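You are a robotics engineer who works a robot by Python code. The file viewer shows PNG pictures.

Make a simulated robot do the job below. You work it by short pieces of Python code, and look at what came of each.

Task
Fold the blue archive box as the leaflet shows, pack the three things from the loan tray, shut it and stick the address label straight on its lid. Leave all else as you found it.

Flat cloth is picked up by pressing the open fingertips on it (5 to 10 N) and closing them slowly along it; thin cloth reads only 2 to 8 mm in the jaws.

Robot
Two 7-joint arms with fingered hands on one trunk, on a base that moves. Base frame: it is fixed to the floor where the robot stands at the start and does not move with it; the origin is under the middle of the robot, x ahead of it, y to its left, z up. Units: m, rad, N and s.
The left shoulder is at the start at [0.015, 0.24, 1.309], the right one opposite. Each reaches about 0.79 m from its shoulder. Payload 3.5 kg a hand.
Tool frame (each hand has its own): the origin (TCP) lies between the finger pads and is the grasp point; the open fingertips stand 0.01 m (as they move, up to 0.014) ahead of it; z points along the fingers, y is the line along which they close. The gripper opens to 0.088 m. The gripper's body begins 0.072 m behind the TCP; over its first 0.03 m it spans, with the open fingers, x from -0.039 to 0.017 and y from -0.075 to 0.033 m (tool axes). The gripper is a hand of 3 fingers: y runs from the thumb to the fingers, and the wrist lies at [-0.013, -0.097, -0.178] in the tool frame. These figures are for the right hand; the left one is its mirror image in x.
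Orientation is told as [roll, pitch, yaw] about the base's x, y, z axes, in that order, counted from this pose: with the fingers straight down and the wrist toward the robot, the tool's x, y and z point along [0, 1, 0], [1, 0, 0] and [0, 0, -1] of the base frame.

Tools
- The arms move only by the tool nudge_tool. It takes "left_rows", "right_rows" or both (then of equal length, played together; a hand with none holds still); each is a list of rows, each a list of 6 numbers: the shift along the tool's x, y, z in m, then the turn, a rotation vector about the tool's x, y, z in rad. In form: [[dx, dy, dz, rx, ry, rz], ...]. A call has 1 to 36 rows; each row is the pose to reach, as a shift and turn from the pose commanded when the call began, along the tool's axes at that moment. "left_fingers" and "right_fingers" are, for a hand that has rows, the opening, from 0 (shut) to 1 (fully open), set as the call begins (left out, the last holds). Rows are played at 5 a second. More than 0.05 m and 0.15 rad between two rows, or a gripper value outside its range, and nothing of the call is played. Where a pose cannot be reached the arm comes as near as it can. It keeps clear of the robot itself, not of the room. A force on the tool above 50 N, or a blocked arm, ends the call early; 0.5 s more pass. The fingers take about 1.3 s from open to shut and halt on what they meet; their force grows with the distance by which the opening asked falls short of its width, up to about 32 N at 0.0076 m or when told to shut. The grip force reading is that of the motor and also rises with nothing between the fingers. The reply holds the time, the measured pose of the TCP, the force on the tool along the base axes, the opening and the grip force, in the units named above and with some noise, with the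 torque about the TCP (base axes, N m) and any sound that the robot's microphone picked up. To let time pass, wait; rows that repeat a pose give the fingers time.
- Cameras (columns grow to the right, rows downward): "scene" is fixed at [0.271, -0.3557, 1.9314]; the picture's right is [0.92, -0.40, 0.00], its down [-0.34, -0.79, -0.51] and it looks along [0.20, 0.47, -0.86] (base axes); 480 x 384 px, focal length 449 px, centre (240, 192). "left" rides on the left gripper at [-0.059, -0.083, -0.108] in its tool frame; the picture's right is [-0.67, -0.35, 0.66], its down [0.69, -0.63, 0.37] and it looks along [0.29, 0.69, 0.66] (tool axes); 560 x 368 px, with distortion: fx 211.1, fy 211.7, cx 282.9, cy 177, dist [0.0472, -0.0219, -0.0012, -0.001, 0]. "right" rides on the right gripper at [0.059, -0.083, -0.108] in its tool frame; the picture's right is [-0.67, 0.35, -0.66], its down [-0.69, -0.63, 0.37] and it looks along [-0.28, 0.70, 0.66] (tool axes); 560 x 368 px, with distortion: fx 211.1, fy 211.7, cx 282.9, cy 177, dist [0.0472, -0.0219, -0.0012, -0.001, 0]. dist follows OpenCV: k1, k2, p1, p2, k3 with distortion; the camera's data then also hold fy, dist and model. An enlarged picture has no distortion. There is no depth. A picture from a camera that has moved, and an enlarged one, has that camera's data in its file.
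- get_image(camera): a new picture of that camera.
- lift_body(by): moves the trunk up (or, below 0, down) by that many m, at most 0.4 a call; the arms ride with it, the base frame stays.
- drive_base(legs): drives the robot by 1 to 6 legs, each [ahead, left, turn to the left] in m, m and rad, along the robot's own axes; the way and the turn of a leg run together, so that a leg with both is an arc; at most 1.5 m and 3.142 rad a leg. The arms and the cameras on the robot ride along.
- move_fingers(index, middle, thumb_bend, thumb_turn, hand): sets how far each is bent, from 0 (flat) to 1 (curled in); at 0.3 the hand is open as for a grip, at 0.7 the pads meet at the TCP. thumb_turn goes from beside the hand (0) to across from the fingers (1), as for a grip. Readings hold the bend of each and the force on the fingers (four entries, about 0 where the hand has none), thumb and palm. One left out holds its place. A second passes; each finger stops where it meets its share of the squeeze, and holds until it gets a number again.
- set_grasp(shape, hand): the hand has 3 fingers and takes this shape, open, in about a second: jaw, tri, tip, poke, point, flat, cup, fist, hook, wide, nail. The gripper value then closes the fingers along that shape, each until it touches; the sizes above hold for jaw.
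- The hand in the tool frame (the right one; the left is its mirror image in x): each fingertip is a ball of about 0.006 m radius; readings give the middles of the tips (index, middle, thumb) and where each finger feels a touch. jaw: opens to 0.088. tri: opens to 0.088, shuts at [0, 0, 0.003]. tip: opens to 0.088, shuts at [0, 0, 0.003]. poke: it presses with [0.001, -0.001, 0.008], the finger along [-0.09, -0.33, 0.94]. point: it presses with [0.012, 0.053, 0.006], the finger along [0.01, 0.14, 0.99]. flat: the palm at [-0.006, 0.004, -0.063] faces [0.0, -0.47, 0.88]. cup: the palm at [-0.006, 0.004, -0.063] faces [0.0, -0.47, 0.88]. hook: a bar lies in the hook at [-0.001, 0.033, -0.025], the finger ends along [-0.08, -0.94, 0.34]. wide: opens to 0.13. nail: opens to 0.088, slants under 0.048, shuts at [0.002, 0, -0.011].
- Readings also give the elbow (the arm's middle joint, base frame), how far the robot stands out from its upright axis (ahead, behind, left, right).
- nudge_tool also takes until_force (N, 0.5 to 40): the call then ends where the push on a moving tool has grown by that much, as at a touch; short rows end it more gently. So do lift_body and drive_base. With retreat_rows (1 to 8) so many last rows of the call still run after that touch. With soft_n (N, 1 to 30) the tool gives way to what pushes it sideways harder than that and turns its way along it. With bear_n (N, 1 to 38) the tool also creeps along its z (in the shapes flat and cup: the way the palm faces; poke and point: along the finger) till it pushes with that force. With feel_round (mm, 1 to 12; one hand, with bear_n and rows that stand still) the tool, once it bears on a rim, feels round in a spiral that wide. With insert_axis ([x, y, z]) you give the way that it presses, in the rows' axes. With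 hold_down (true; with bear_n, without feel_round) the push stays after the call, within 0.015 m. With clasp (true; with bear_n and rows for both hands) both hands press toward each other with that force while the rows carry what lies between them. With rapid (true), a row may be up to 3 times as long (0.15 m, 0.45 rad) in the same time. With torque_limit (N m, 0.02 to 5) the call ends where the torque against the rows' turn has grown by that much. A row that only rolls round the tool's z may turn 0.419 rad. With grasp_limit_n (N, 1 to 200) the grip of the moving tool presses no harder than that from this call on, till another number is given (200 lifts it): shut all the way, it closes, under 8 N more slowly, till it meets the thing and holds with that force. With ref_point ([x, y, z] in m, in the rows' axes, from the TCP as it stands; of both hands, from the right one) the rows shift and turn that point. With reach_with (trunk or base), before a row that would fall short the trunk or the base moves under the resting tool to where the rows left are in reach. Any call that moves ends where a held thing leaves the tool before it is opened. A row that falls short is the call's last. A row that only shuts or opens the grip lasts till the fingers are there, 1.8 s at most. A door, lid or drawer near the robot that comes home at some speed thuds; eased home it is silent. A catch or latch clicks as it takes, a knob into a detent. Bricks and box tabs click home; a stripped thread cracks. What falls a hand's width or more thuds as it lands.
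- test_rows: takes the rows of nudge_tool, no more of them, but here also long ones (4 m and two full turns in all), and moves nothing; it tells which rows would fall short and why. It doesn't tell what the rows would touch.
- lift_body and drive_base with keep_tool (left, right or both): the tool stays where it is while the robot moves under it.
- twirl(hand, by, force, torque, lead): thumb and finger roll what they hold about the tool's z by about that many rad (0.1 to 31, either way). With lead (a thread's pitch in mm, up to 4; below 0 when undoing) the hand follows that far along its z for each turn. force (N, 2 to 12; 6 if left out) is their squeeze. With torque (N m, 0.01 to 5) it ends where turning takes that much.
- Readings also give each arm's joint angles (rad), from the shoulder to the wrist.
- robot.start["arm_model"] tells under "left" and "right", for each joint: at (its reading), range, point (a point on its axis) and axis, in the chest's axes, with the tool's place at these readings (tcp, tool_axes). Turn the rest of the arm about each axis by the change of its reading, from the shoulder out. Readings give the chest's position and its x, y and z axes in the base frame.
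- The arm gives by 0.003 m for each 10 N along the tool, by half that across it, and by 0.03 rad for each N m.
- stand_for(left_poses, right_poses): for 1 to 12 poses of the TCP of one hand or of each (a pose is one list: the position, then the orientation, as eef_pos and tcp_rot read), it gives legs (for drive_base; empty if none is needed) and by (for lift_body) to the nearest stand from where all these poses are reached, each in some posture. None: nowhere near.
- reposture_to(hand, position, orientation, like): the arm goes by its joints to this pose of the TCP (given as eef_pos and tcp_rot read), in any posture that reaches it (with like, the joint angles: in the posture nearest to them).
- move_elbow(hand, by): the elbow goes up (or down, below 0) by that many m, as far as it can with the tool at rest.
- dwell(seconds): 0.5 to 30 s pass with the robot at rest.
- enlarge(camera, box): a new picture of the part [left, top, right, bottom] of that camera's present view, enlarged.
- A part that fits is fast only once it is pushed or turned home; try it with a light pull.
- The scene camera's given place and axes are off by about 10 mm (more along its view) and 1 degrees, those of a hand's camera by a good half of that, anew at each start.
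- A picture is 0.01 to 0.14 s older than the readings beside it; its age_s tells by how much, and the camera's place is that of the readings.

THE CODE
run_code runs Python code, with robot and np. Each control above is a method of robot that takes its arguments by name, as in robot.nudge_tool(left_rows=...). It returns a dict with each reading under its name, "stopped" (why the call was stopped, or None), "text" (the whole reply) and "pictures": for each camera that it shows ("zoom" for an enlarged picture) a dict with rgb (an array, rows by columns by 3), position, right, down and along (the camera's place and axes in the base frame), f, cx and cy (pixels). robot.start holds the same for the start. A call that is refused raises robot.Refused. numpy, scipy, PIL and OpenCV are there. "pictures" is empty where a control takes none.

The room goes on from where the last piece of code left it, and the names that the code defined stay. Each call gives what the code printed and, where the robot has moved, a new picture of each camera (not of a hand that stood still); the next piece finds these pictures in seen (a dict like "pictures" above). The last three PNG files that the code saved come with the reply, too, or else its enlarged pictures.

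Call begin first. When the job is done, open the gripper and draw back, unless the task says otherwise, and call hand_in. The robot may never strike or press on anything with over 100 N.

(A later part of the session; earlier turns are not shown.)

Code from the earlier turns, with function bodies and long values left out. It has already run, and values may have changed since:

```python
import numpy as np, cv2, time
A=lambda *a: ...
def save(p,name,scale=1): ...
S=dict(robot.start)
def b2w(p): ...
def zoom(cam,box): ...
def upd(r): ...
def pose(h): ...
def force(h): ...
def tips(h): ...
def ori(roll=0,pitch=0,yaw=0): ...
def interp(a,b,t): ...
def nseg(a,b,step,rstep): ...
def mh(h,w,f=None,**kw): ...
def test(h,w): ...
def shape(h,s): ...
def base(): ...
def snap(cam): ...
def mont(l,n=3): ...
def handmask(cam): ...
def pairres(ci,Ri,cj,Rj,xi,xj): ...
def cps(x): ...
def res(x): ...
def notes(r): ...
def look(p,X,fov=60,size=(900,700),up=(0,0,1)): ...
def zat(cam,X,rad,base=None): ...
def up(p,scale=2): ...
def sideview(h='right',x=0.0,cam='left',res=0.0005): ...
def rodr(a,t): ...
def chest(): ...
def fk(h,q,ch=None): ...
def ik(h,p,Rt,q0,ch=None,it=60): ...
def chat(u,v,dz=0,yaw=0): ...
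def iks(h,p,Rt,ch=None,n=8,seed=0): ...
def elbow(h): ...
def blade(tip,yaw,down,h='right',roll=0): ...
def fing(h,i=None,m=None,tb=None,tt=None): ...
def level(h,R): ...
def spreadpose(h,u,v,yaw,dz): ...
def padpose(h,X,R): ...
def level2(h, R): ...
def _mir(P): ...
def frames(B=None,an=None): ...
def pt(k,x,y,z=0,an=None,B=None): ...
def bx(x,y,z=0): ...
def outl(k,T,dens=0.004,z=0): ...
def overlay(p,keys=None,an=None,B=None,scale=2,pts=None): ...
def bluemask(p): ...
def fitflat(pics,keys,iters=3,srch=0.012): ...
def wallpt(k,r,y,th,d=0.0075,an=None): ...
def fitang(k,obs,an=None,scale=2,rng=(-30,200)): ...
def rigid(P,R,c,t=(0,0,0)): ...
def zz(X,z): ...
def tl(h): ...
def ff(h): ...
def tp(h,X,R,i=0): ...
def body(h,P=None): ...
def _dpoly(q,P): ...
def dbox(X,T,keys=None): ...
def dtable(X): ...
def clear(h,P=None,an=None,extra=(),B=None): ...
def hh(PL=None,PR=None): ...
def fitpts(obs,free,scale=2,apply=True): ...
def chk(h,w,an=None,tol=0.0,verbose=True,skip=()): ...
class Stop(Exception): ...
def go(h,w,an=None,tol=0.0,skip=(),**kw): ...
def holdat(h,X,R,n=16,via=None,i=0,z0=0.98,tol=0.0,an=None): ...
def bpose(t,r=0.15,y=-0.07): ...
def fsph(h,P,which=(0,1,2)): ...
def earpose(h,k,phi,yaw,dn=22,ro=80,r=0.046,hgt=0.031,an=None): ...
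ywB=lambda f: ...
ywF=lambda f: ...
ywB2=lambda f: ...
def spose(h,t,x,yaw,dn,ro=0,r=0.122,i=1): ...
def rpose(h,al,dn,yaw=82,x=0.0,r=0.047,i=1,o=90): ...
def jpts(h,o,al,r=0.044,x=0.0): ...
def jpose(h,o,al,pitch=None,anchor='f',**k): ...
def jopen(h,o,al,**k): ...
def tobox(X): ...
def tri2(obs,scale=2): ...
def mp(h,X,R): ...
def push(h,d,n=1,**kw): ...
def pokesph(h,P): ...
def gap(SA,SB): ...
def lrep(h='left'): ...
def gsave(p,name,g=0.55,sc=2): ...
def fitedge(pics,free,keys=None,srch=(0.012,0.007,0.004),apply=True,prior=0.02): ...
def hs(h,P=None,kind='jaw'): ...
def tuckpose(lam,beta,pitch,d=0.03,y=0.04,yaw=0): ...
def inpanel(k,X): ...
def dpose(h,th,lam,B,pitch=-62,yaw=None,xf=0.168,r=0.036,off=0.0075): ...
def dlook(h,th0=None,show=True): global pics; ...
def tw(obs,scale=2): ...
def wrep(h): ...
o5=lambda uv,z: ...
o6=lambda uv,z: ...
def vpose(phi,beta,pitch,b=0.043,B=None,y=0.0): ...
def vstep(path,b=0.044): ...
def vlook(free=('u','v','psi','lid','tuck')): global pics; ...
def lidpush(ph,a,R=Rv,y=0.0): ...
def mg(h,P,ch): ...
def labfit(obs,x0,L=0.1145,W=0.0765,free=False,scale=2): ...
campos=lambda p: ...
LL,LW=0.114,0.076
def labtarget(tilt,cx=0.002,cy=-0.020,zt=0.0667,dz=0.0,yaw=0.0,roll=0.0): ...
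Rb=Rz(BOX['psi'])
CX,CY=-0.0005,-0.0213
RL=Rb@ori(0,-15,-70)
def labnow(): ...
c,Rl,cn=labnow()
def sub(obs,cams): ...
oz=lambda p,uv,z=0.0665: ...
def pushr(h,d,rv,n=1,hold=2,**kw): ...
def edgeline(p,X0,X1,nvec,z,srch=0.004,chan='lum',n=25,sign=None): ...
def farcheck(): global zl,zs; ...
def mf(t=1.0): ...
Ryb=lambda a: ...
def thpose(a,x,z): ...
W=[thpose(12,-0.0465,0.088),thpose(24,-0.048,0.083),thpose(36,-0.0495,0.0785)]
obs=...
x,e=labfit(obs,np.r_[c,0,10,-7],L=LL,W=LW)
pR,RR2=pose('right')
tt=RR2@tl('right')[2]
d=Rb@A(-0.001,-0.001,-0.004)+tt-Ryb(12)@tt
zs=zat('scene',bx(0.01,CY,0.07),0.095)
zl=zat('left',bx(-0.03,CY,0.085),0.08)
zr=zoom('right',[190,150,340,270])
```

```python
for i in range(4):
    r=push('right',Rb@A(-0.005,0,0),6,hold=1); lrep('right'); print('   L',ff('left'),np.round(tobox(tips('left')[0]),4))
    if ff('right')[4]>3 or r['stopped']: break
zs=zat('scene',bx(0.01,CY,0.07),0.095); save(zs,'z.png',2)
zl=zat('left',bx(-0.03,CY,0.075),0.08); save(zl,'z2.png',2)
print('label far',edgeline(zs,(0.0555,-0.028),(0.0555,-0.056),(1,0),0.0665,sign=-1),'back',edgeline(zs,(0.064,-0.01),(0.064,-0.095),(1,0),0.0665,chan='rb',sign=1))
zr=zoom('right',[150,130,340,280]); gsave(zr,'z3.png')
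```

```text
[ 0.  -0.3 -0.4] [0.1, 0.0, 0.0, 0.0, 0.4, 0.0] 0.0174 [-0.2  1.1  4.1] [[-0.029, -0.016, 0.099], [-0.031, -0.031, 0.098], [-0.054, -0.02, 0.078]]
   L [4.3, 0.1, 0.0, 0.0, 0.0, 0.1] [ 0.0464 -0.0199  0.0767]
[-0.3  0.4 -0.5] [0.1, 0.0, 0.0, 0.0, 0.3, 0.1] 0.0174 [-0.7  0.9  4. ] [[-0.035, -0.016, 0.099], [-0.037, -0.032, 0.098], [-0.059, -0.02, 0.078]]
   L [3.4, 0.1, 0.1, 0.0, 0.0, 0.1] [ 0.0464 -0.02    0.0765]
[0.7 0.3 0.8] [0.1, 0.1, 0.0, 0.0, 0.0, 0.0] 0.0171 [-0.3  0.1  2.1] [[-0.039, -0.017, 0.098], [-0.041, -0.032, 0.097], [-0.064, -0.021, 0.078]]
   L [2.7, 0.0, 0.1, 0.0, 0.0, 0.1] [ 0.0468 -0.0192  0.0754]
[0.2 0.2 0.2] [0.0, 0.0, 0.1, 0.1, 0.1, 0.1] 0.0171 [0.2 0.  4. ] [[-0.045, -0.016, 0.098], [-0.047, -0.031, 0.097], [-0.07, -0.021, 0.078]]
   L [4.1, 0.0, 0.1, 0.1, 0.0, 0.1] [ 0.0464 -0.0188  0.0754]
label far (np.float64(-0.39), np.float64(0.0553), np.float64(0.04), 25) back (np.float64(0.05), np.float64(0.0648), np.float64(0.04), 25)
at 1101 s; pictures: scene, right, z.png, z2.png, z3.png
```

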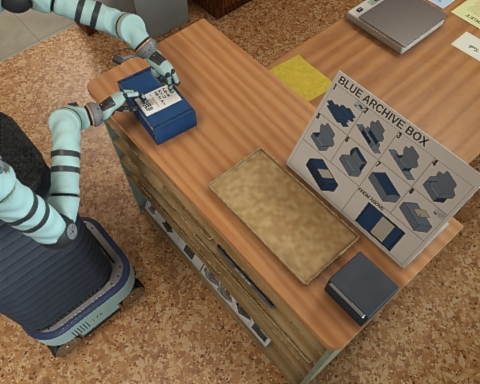

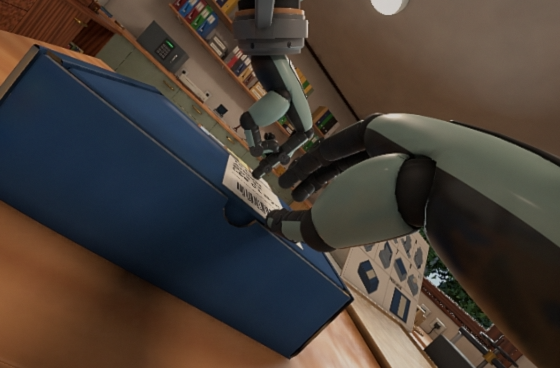

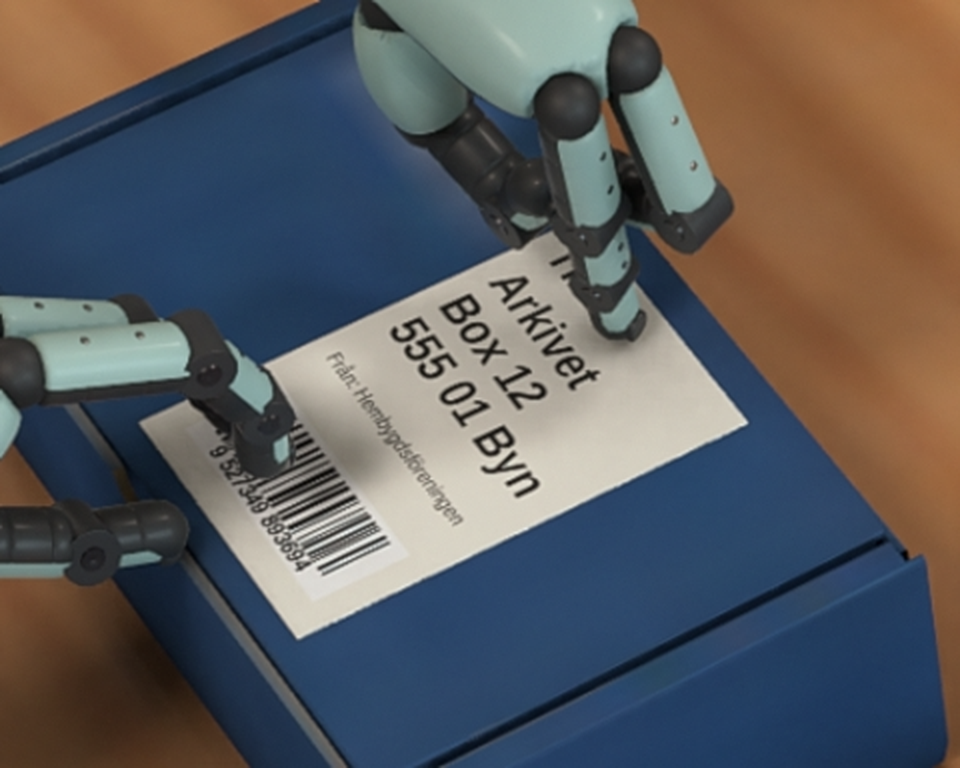

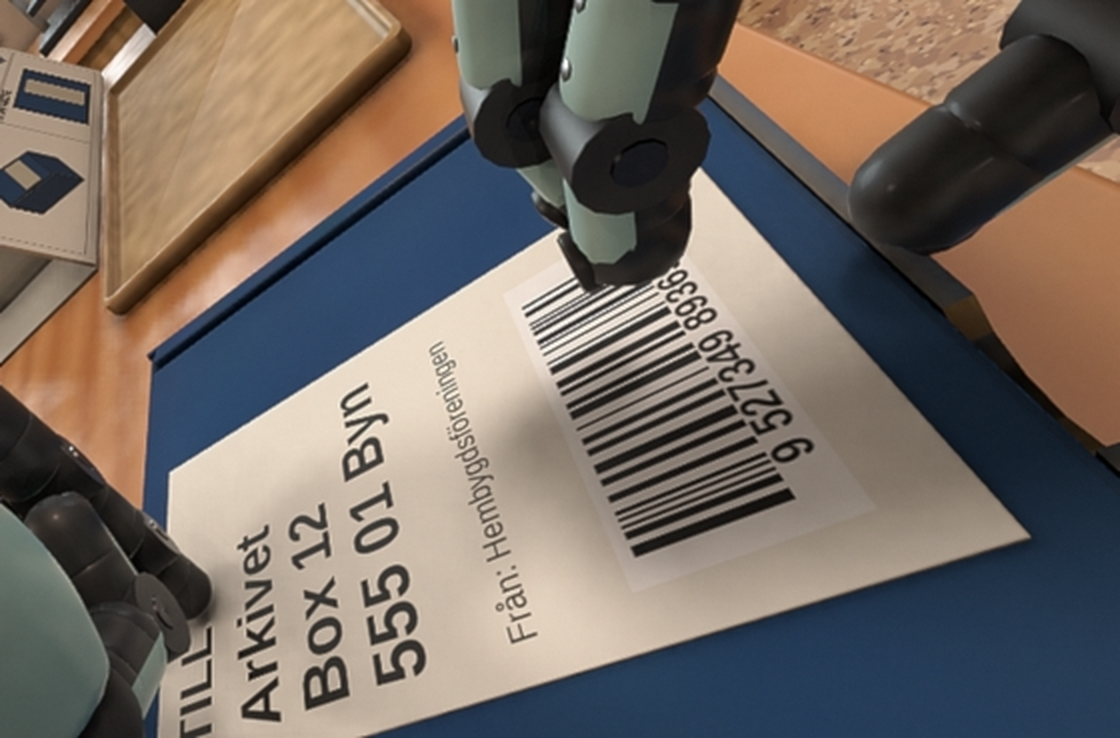

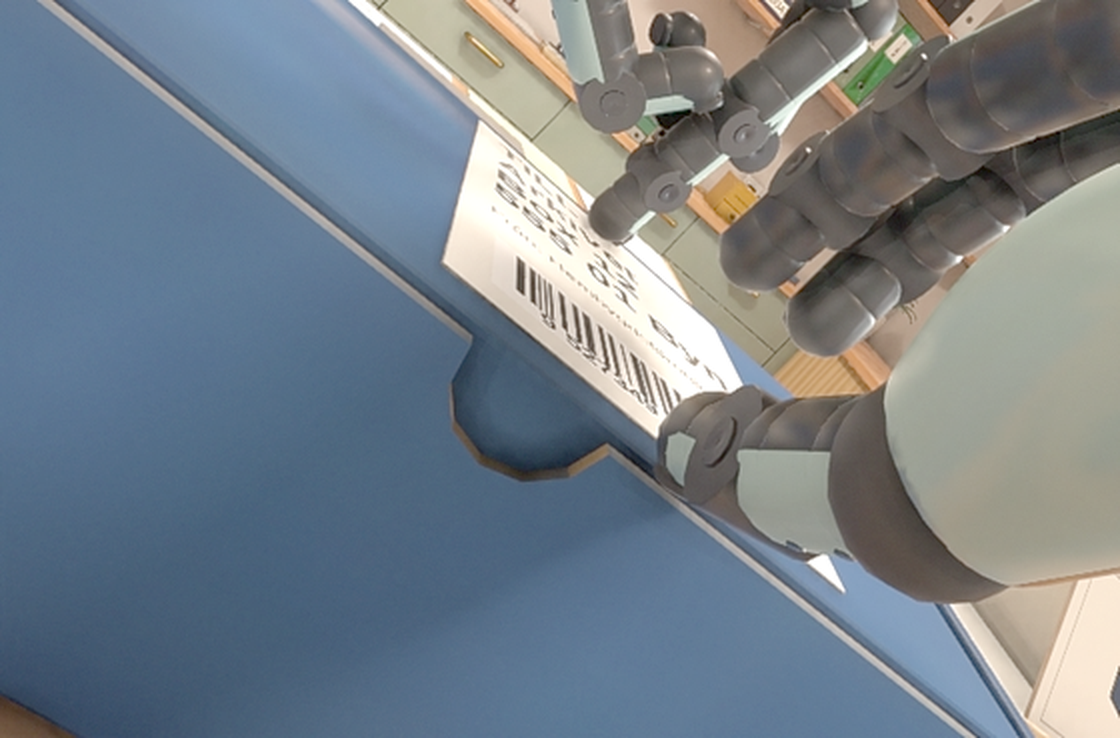

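```python
r=push('right',Rb@A(-0.025,-0.02,0.03),5,hold=1); lrep('right')
r=upd(robot.nudge_tool(left_rows=[[0,0,0,0,0,0]]*15,bear_n=10,hold_down=True)); print(notes(r)); mf(1.5); lrep('left')
RRp=Rb@ori(0,-15,35)
P=tp('right',bx(-0.07,-0.10,0.15),RRp)
print(chk('right',[P]),gap(hs('right',P),hs('left',None,'poke')))
for xy in [(-0.045,-0.021),(-0.045,0.005),(-0.045,-0.047),(0,-0.021),(0,-0.047),(-0.04,-0.085)]:
    Pq=(bx(*xy,0.073)-RRp@A(0.0011,0.0051,0.0045),RRp); print(xy,gap(hs('right',Pq,'poke'),hs('left',None,'poke')),test('right',[P,Pq])[:22])
```

```text
[ 0.4 -0.3  0.5] [0.1, 0.0, 0.0, 0.1, 0.0, 0.0] 0.0171 [-0.1  0.7  4.2] [[-0.07, -0.036, 0.128], [-0.071, -0.052, 0.127], [-0.094, -0.041, 0.108]]

{'left': array([-2.98,  3.26, 10.34]), 'right': array([-0.09,  0.03, -0.03])} [10.6, 0.0, 0.0, 0.0, 0.1, 0.0] [0.0, 0.0, 0.0, 0.0, 0.1, 0.1] 
[-2.3  3.9  9.8] [10.6, 0.0, 0.0, 0.0, 0.1, 0.0] 0.0 [-0.9  0.3  0.1] [[0.048, -0.02, 0.074], [0.05, -0.001, 0.113], [0.039, -0.007, 0.109]]
right clearance (0.106, 'thb', 'F', 0) ok
True (0.12, 'f0_1.0', 'knI')
(-0.045, -0.021) (0.048, 'pk3', 'pk6') every row is in reach

(-0.045, 0.005) (0.025, 'knI', 'cam') every row is in reach

(-0.045, -0.047) (0.059, 'pk3', 'pk1') every row is in reach

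(0, -0.021) (0.012, 'pk3', 'pk1') every row is in reach

(0, -0.047) (0.019, 'pk3', 'pk1') every row is in reach

(-0.04, -0.085) (0.074, 'pk3', 'pk1') every row is in reach
at 1108 s; pictures: scene, right
```

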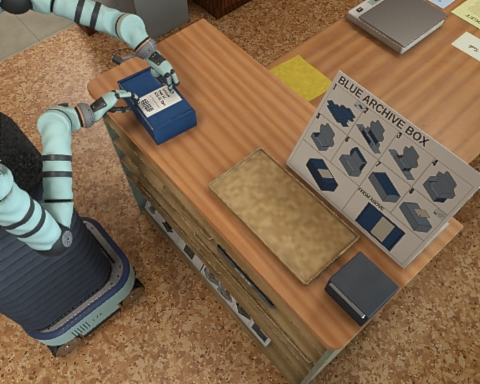

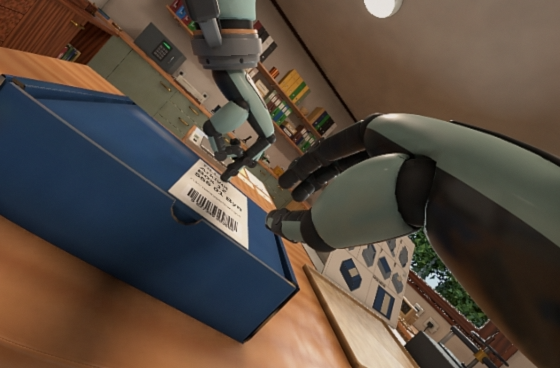

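```python
push('left',Rb@A(-0.0005,0.0007,0.004),3,hold=1); lrep('left')
push('left',Rb@A(0,0.0,0.012),2,hold=0)
go('left',[tp('left',bx(0.05,0.06,0.13),RL)],step=0.02,hold=1)
go('right',[P],step=0.02,rstep=0.08,hold=1); shape('right','poke')
def labcheck(o=0.0):
    global zs
    zs=zat('scene',bx(0.0,CY-0.01,0.066),0.115)
    f=lambda t:tuple(float(v) for v in t)
    print('far ',f(edgeline(zs,(0.0555,0.012),(0.0555,-0.055),(1,0),0.0665,sign=-1)),'back',f(edgeline(zs,(0.064,0.02),(0.064,-0.095),(1,0),0.0665,chan='rb',sign=1)))
    print('near',f(edgeline(zs,(-0.058,0.012),(-0.058,-0.055),(1,0),0.0665,srch=0.003,sign=1)))
    print('left',f(edgeline(zs,(-0.052,0.017),(0.05,0.017),(0,1),0.0665,sign=-1)),'right',f(edgeline(zs,(-0.052,-0.059),(0.05,-0.059),(0,1),0.0665,sign=1)),'lid right',f(edgeline(zs,(-0.055,-0.104),(0.055,-0.104),(0,1),0.0665,srch=0.003,sign=1)))
labcheck(); save(zs,'z.png',2)
```

```text
[-0.5  1.   2.7] [1.8, 0.0, 0.0, 0.0, 0.1, 0.1] 0.0 [-0.1  0.4  0.7] [[0.049, -0.024, 0.075], [0.05, -0.002, 0.114], [0.039, -0.008, 0.11]]
far  (-0.44, 0.0554, 0.04, 25.0) back (0.06, 0.0649, 0.05, 25.0)
near (-0.12, -0.058, 1.86, 25.0)
left (-0.03, 0.0171, 1.21, 25.0) right (0.31, -0.0594, 0.08, 25.0) lid right (0.65, -0.1049, 0.08, 25.0)
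at 1117 s; pictures: scene, right, left, z.png
```

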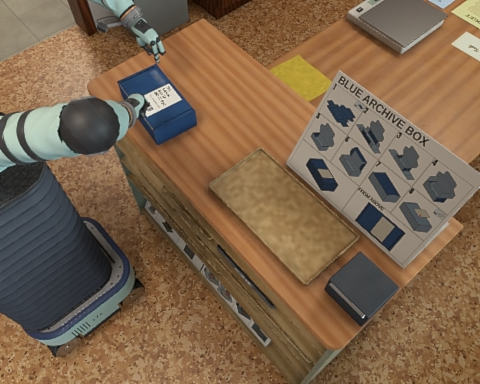

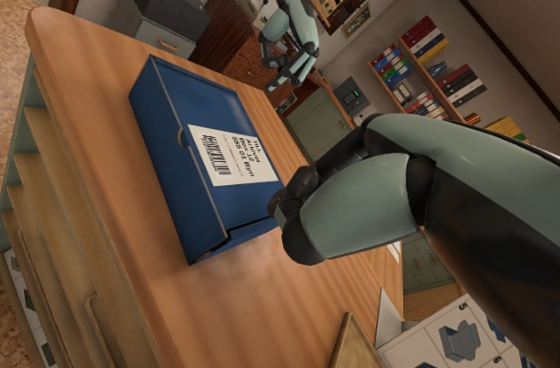

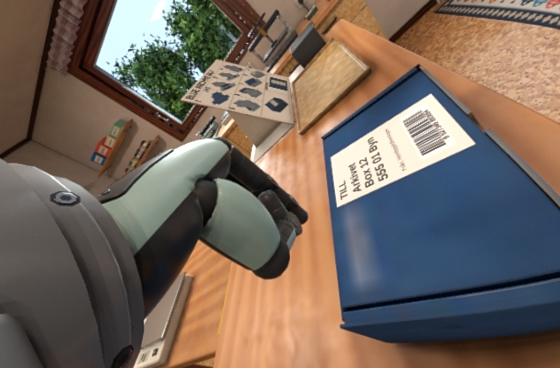

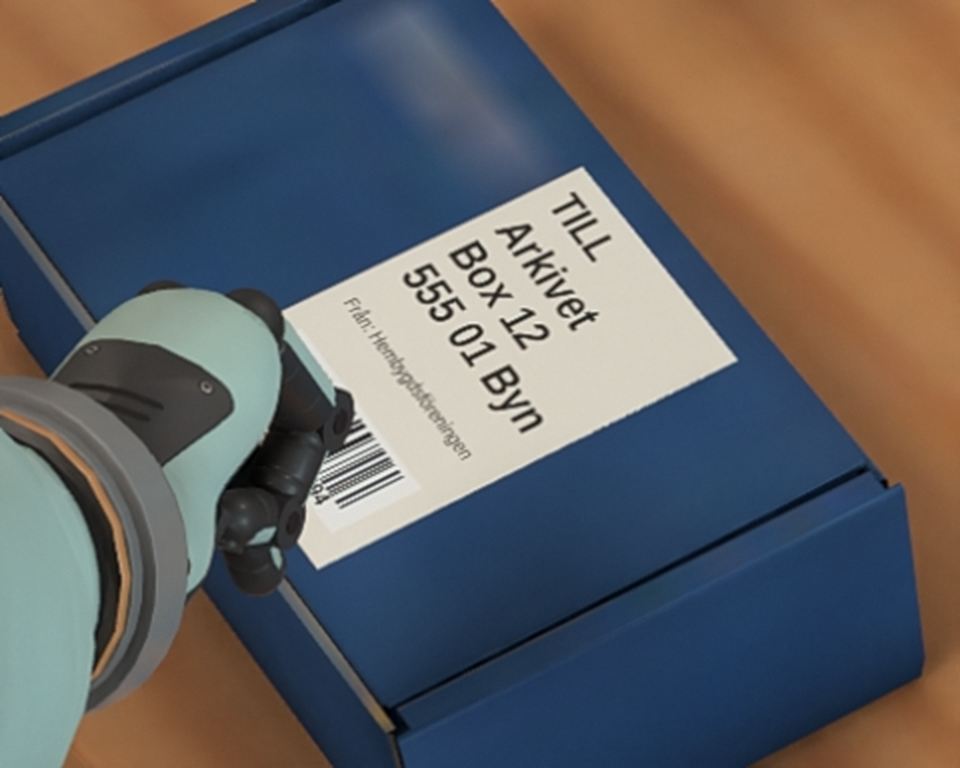

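```python
TR0=tl('right')[0].copy(); print(TR0)
def dab(h,xy,R_,T0_,n=8,rows=12):
    go(h,[(bx(*xy,0.086)-R_@T0_,R_)],step=0.02,hold=0)
    mh(h,[(bx(*xy,0.0765)-R_@T0_,R_)],step=0.004,hold=1,until_force=4,quiet=True)
    r=upd(robot.nudge_tool(**{h+'_rows':[[0,0,0,0,0,0]]*rows},bear_n=n))
    print(xy,notes(r)[:120],np.round(Rb.T@force(h),1),ff(h)[0],np.round(tobox(tips(h)[0]),4))
    push(h,A(0,0,0.013),3,hold=0)
print(gap(hs('right',(bx(0,CY,0.073)-RRp@TR0,RRp),'poke'),hs('left',None,'poke')),gap(hs('right',(bx(-0.045,0.006,0.073)-RRp@TR0,RRp),'poke'),hs('left',None,'poke')))
go('right',[(bx(-0.02,-0.04,0.11)-RRp@TR0,RRp)],step=0.02)
dab('right',(-0.001,CY),RRp,TR0)
dab('right',(-0.045,CY),RRp,TR0)
zl=zat('left',bx(-0.0,CY,0.066),0.12); save(zl,'z2.png',2)
```

```text
[0.0013 0.0032 0.0037]
(0.067, 'knI', 'pk1') (0.083, 'pk3', 'pk0')
(-0.001, -0.0213)  [ 1.  -1.3  7.2] 7.4 [-0.0051 -0.0247  0.0724]
   right off target by 0.0033 m 0.3 deg
(-0.045, -0.0213)  [-1.5  1.2  8. ] 8.4 [-0.0465 -0.0211  0.0696]
at 1131 s; pictures: scene, right, z2.png
```

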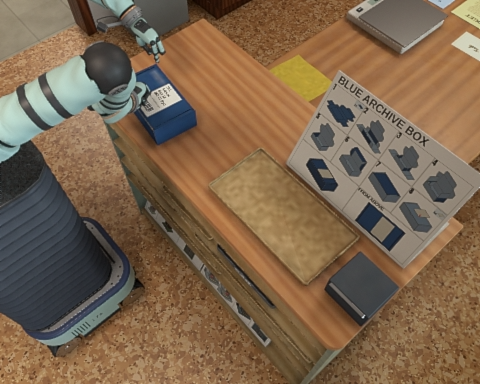

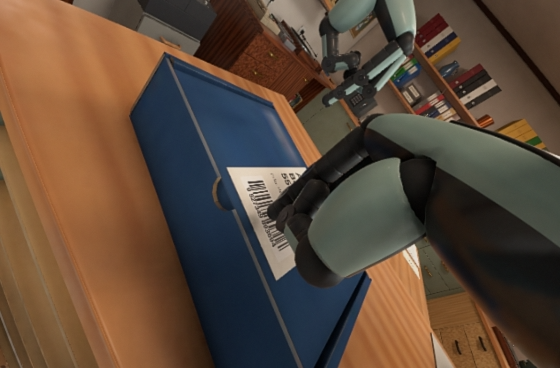

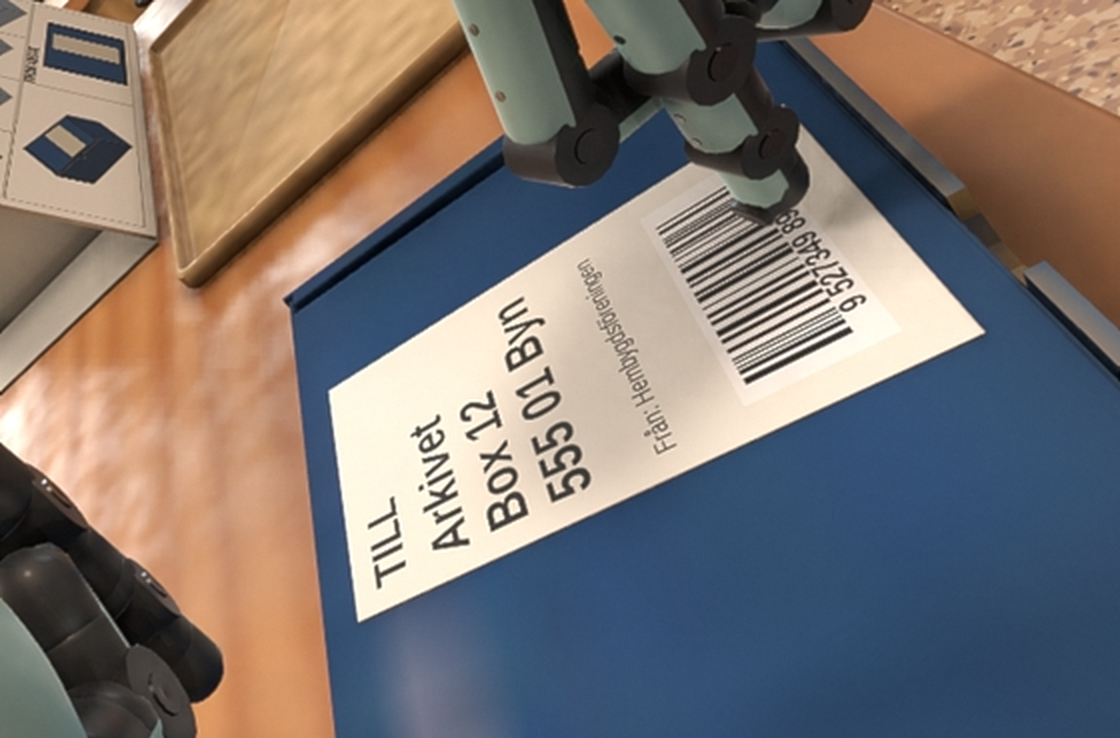

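```python
go('left',[tp('left',bx(0.04,0.13,0.14),RL)],step=0.02,hold=0)
pts=[(-0.047,0.007),(-0.047,-0.049),(-0.001,-0.049),(0.044,-0.049),(0.044,0.007),(-0.001,0.007)]
for xy in pts:
    Pq=(bx(*xy,0.073)-RRp@TR0,RRp); g_=gap(hs('right',Pq,'poke'),hs('left',None,'poke'))
    assert g_[0]>0.03,g_
    dab('right',xy,RRp,TR0,n=7,rows=10)
zl=zat('left',bx(-0.0,CY,0.066),0.12); save(zl,'z2.png',2)
```

```text
(-0.047, 0.007)  [0.7 0.3 7.2] 7.9 [-0.0519  0.0053  0.071 ]
(-0.047, -0.049)  [-1.5 -0.8  7.1] 8.0 [-0.0524 -0.0514  0.0702]
(-0.001, -0.049)  [1.4 0.2 6.9] 6.8 [-0.0042 -0.0524  0.0733]
(0.044, -0.049)  [0.2 0.5 6.3] 5.9 [ 0.0399 -0.0515  0.0742]
(0.044, 0.007)  [-0.9  0.3  8.3] 7.6 [0.0388 0.0063 0.0739]
(-0.001, 0.007)  [-1.9  0.6  7.6] 8.7 [-0.0022  0.0049  0.0734]
at 1165 s; pictures: scene, right, left, z2.png
```

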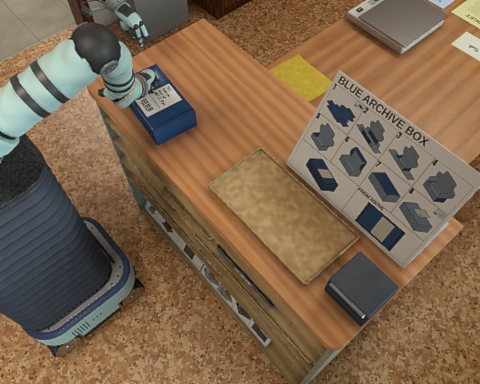

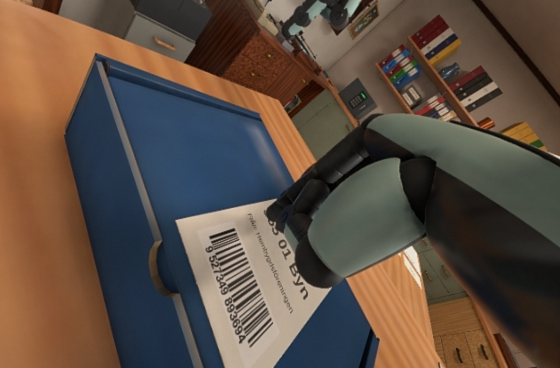

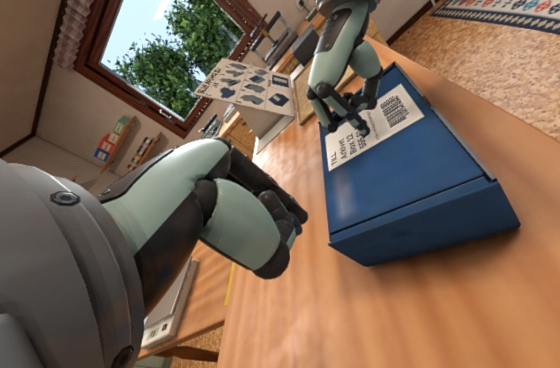

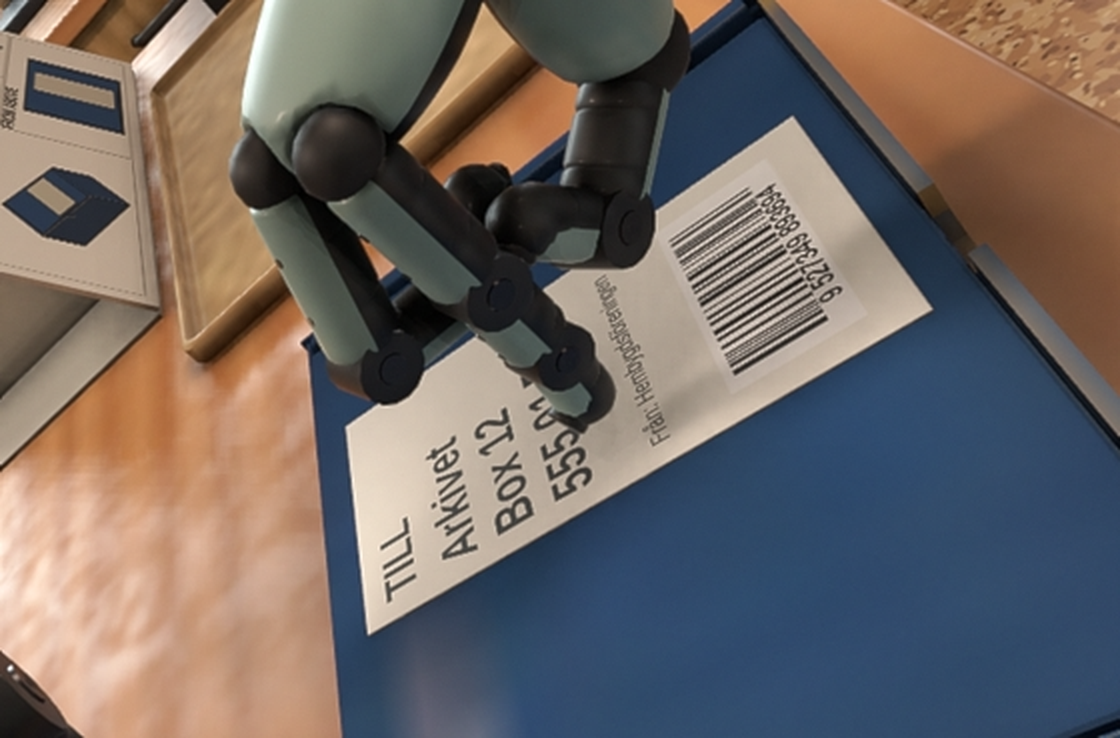

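```python
TL0=tl('left')[0].copy()
go('right',[(bx(-0.02,-0.025,0.088)-RRp@TR0,RRp)],step=0.02,hold=0)
Ph=(bx(0.04,0.065,0.086)-RL@TL0,RL); print(gap(hs('left',Ph,'poke'),hs('right',None,'poke')))
go('left',[(bx(0.04,0.075,0.11)-RL@TL0,RL),Ph],step=0.02,hold=0)
mh('left',[(bx(0.04,0.065,0.076)-RL@TL0,RL)],step=0.004,hold=1,until_force=4,quiet=True)
r=upd(robot.nudge_tool(left_rows=[[0,0,0,0,0,0]]*10,bear_n=6,hold_down=True)); lrep('left')
mh('right',[(bx(-0.02,-0.025,0.077)-RRp@TR0,RRp)],step=0.004,hold=1,until_force=4,quiet=True)
r=upd(robot.nudge_tool(right_rows=[[0,0,0,0,0,0]]*10,bear_n=2.5)); lrep('right')
za=zat('left',bx(-0.0,CY,0.066),0.12)
for i in range(3):
    pushr('right',Rb@A(0.0012,0,0),[0,0,0],2,hold=2,bear_n=2.5); print(np.round(Rb.T@b2w(S['right_mean force']),2),ff('right')[0],np.round(tobox(tips('right')[0]),4),np.round(Rb.T@force('left'),1))
zb=zat('left',bx(-0.0,CY,0.066),0.12); save(zb,'z2.png',2)
f=lambda t:tuple(float(v) for v in t)
for p in (za,zb): print('far ',f(edgeline(p,(0.0575,0.012),(0.0575,-0.055),(1,0),0.0665,sign=-1)),'back',f(edgeline(p,(0.067,0.02),(0.067,-0.08),(1,0),0.0665,chan='rb',sign=1)))
```

```text
(0.074, 'pk1', 'pk3')
[ 0.  -1.3  5.6] [6.0, 0.0, 0.1, 0.0, 0.1, 0.1] 0.0 [ 0.3 -0.2 -0.2] [[0.039, 0.065, 0.074], [0.044, 0.082, 0.113], [0.033, 0.075, 0.109]]
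[-0.7  0.2  3.3] [3.1, 0.1, 0.0, 0.2, 0.0, 0.1] 0.0 [-0.  -0.4  5.3] [[-0.026, -0.028, 0.073], [-0.032, -0.044, 0.112], [-0.037, -0.033, 0.108]]
[-0.77 -0.17  2.15] 1.6 [-0.0213 -0.029   0.0727] [-1.4 -1.4  7.5]
[-0.91  0.38  3.05] 2.4 [-0.0222 -0.0286  0.0713] [-0.8 -1.5  6.5]
[0.01 0.35 2.79] 2.1 [-0.0201 -0.0293  0.0713] [-0.9 -0.6  6.5]
far  (-0.69, 0.0581, 0.11, 25.0) back (-0.25, 0.0666, 0.11, 25.0)
far  (-0.68, 0.058, 0.09, 25.0) back (-0.31, 0.0666, 0.1, 25.0)
at 1178 s; pictures: scene, right, left, z2.png
```

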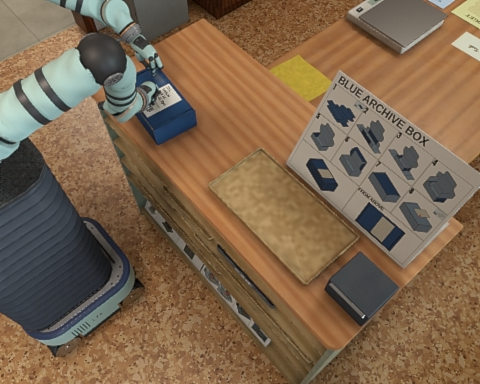

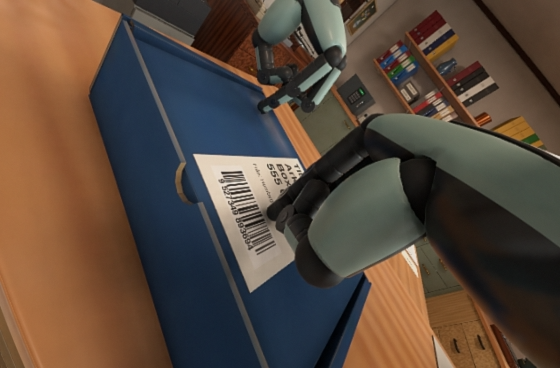

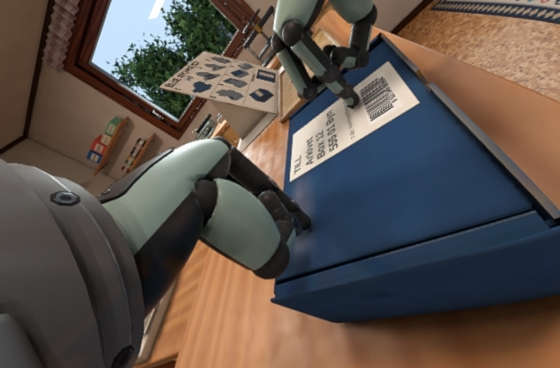

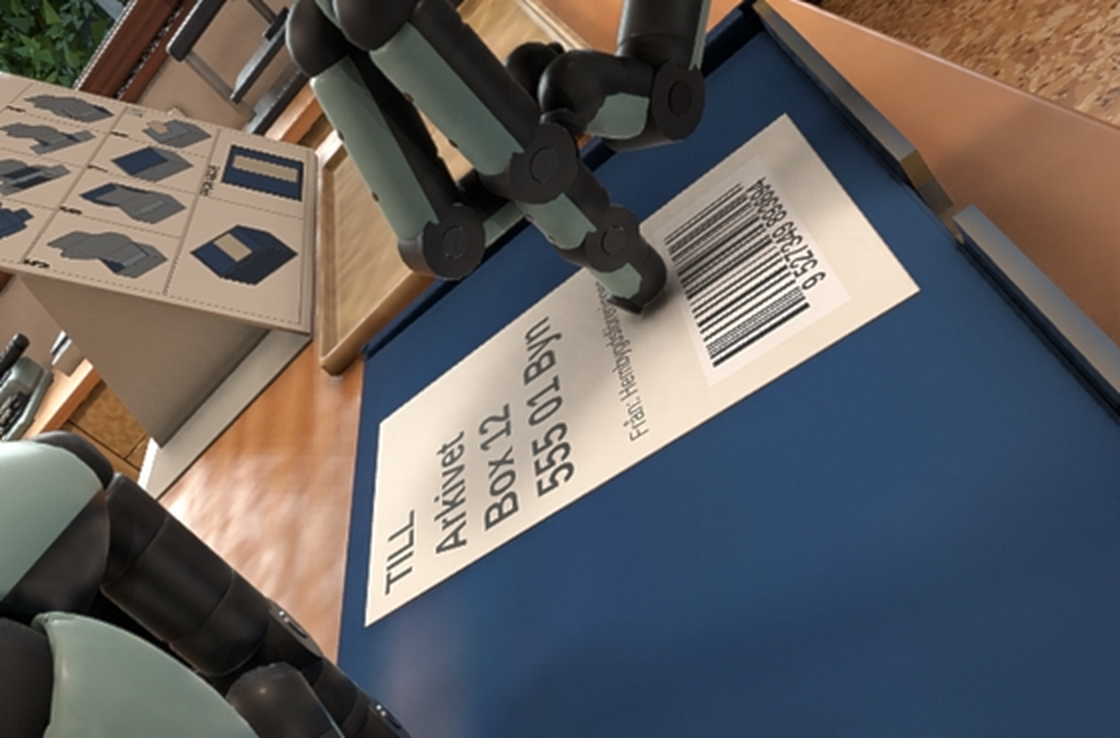

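```python
def fe():
    p=zat('left',bx(-0.0,CY,0.066),0.12)
    a=edgeline(p,(0.0575,0.012),(0.0575,-0.055),(1,0),0.0665,sign=-1); b=edgeline(p,(0.067,0.02),(0.067,-0.08),(1,0),0.0665,chan='rb',sign=1)
    print('   label',f(a),'back',f(b),'margin %.4f'%(b[1]-a[1])); return p,b[1]-a[1]
for d in ((0.004,0),(0.004,0),(0,0.004),(-0.004,0),(-0.004,0)):
    pushr('right',Rb@A(*d,0),[0,0,0],4,hold=2,bear_n=5); print(d,np.round(Rb.T@b2w(S['right_mean force']),2),ff('right')[0],np.round(tobox(tips('right')[0]),4),np.round(Rb.T@force('left'),1))
    p,m=fe()
    if abs(m-0.0086)>0.001: break
save(p,'z2.png',2)
```

```text
(0.004, 0) [-1.47  0.67  4.33] 4.1 [-0.017  -0.0281  0.0735] [-0.4 -1.   5.6]
   label (-0.56, 0.0571, 0.12, 25.0) back (-0.1, 0.0658, 0.09, 25.0) margin 0.0087
(0.004, 0) [-1.2   0.78  5.12] 4.7 [-0.0152 -0.0292  0.0733] [-2.   1.   5.9]
   label (-0.52, 0.059, 0.12, 25.0) back (-0.2, 0.0677, 0.1, 25.0) margin 0.0087
(0, 0.004) [ 0.75 -1.66  5.81] 5.5 [-0.0172 -0.0278  0.073 ] [-0.8 -1.1  6.8]
   label (-0.78, 0.0566, 0.11, 25.0) back (-0.26, 0.0652, 0.11, 25.0) margin 0.0086
(-0.004, 0) [1.37 0.23 5.16] 4.8 [-0.0211 -0.0279  0.0736] [-2.   0.5  5.4]
   label (-0.62, 0.0566, 0.09, 25.0) back (-0.22, 0.0652, 0.1, 25.0) margin 0.0086
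(-0.004, 0) [1.05 0.59 5.71] 6.1 [-0.0295 -0.0295  0.0734] [ 0.2 -1.4  4.8]
   label (-0.73, 0.0566, 0.11, 25.0) back (-0.29, 0.0652, 0.13, 25.0) margin 0.0086
at 1186 s; pictures: scene, right, z2.png
```

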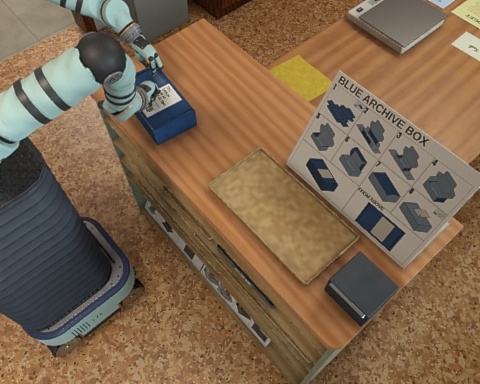

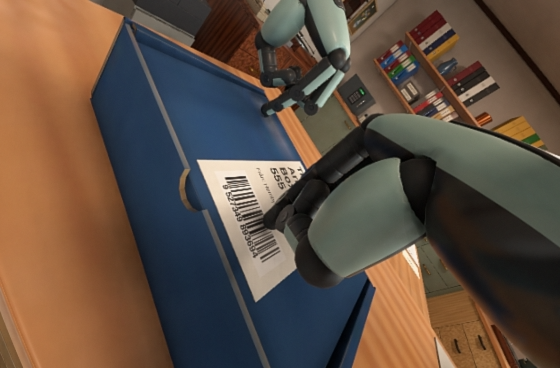

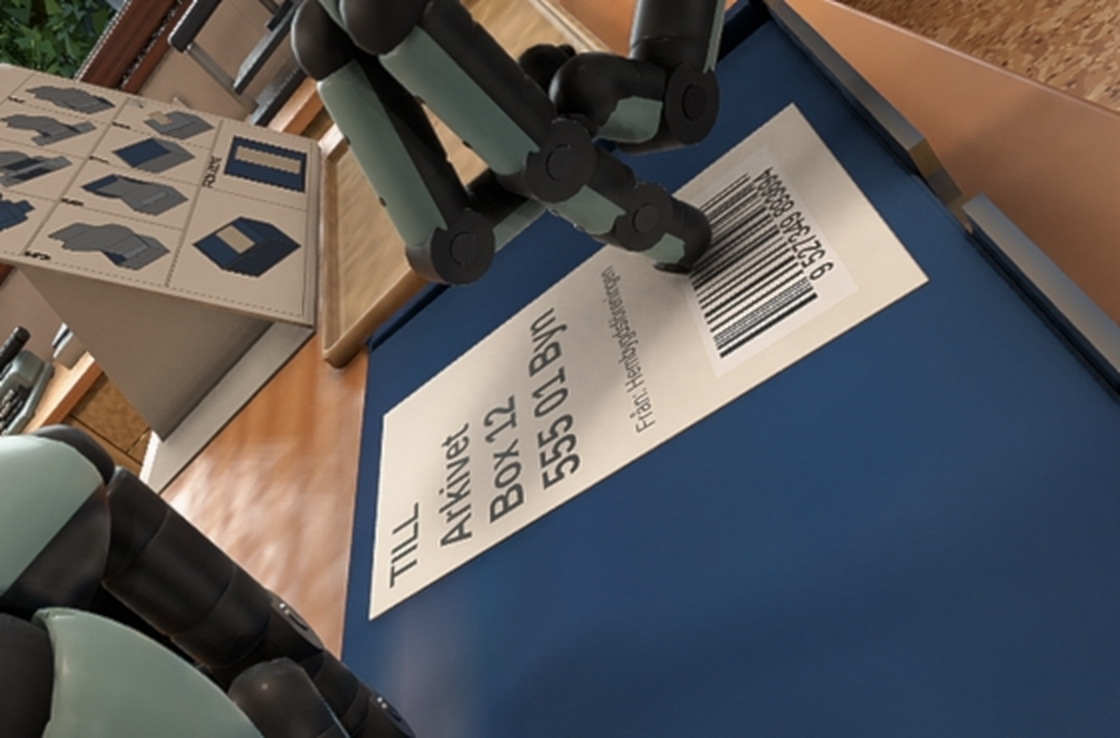

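```python
path=[(-0.044,-0.022),(0.046,-0.022),(0.046,-0.047),(-0.044,-0.047),(-0.044,0.004),(0.03,0.004)]
off=tobox(tips('right')[0])
for xy in path: print(xy,gap(hs('right',(bx(*xy,0.073)-RRp@TR0,RRp),'poke'),hs('left',None,'poke')))
for xy in path:
    g_=gap(hs('right',(bx(*xy,0.073)-RRp@TR0,RRp),'poke'),hs('left',None,'poke'))
    if g_[0]<0.015: print('skip',xy); continue
    cur=tobox(pose('right')[0]+RRp@TR0); d=A(xy[0]-cur[0],xy[1]-cur[1],0); n=max(2,int(np.linalg.norm(d)/0.004))
    r=pushr('right',Rb@d,[0,0,0],n,hold=2,bear_n=6); print(xy,np.round(Rb.T@b2w(S['right_mean force']),2),ff('right')[0],np.round(tobox(tips('right')[0]),4),np.round(Rb.T@force('left'),1),np.round(tobox(tips('left')[0]),4))
    if r['stopped']: break
push('right',A(0,0,0.02),4,hold=1)
p,m=fe(); save(p,'z2.png',2)
```

```text
(-0.044, -0.022) (0.085, 'pk3', 'pk1')
(0.046, -0.022) (0.052, 'pk1', 'pk3')
(0.046, -0.047) (0.077, 'pk1', 'pk3')
(-0.044, -0.047) (0.105, 'pk3', 'pk1')
(-0.044, 0.004) (0.066, 'pk3', 'pk1')
(0.03, 0.004) (0.029, 'knI', 'knI')
(-0.044, -0.022) [ 1.2  -0.43  4.65] 4.7 [-0.0535 -0.0267  0.0725] [-0.4 -1.9  6.9] [0.0372 0.07   0.075 ]
(0.046, -0.022) [-3.21  0.14  7.65] 7.5 [ 0.0441 -0.0214  0.0745] [-0.8  0.6  4.6] [0.0369 0.0751 0.0759]
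(0.046, -0.047) [1.03 1.1  5.25] 4.9 [ 0.0413 -0.0486  0.0752] [-2.1  1.8  6.6] [0.0371 0.0754 0.0738]
(-0.044, -0.047) [ 1.99 -0.23  5.41] 6.1 [-0.0542 -0.0512  0.0721] [-0.9  0.3  5.8] [0.037  0.0746 0.0749]
(-0.044, 0.004) [-0.75 -3.55  7.33] 7.2 [-0.0579 -0.0048  0.0728] [0.5 1.9 6.6] [0.0354 0.0731 0.075 ]
(0.03, 0.004) [-2.31 -0.39  5.74] 6.7 [ 0.0171 -0.0006  0.0746] [0.1 1.2 7.7] [0.035  0.0742 0.0738]
   label (-0.42, 0.0582, 0.89, 25.0) back (0.02, 0.0669, 1.22, 25.0) margin 0.0087
at 1210 s; pictures: scene, right, z2.png
```

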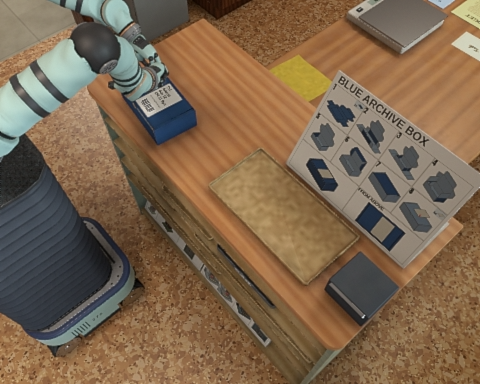

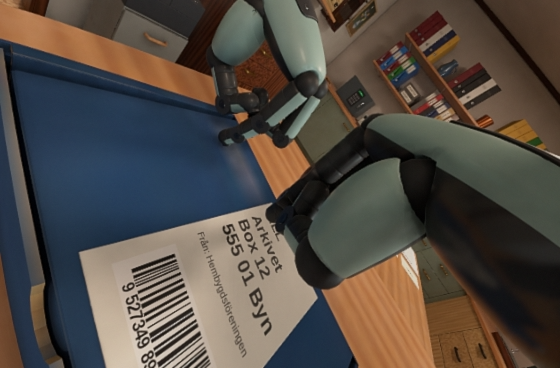

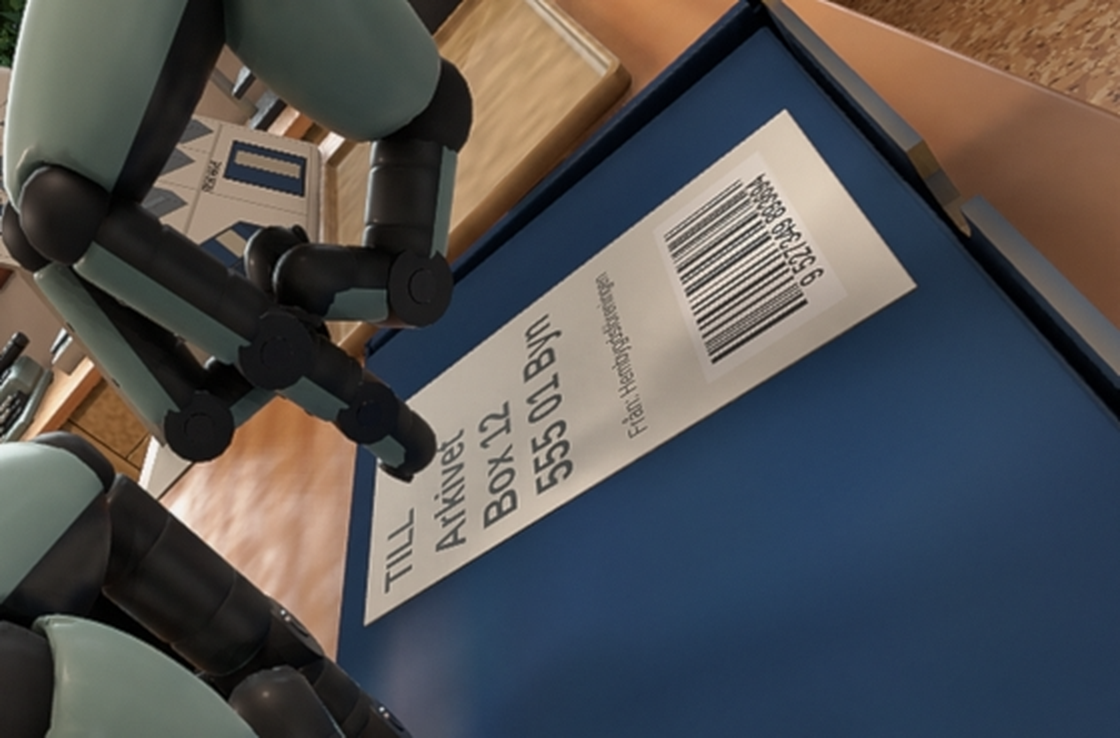

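```python
push('left',A(0,0,0.015),4,hold=1); lrep('left')
go('left',[tp('left',bx(0.0,0.15,0.15),RL)],step=0.02,hold=1)
go('right',[(bx(-0.01,-0.03,0.13)-RRp@TR0,RRp),(bx(-0.06,-0.22,0.14)-RRp@TR0,RRp)],step=0.025,hold=2)
zs=zat('scene',bx(0,0,0.05),0.15); save(zs,'z.png',2)
zl=zat('left',bx(-0.01,0,0.05),0.15); save(zl,'z2.png',2)
zr=zat('right',bx(-0.01,0,0.05),0.15); save(zr,'z3.png',2)
```

```text
[-0.7 -0.4  0. ] [0.0, 0.0, 0.1, 0.0, 0.0, 0.0] 0.0 [ 0.3 -0.5 -0.5] [[0.041, 0.067, 0.084], [0.045, 0.083, 0.124], [0.034, 0.076, 0.12]]
at 1217 s; pictures: scene, right, left, z.png, z2.png, z3.png
```

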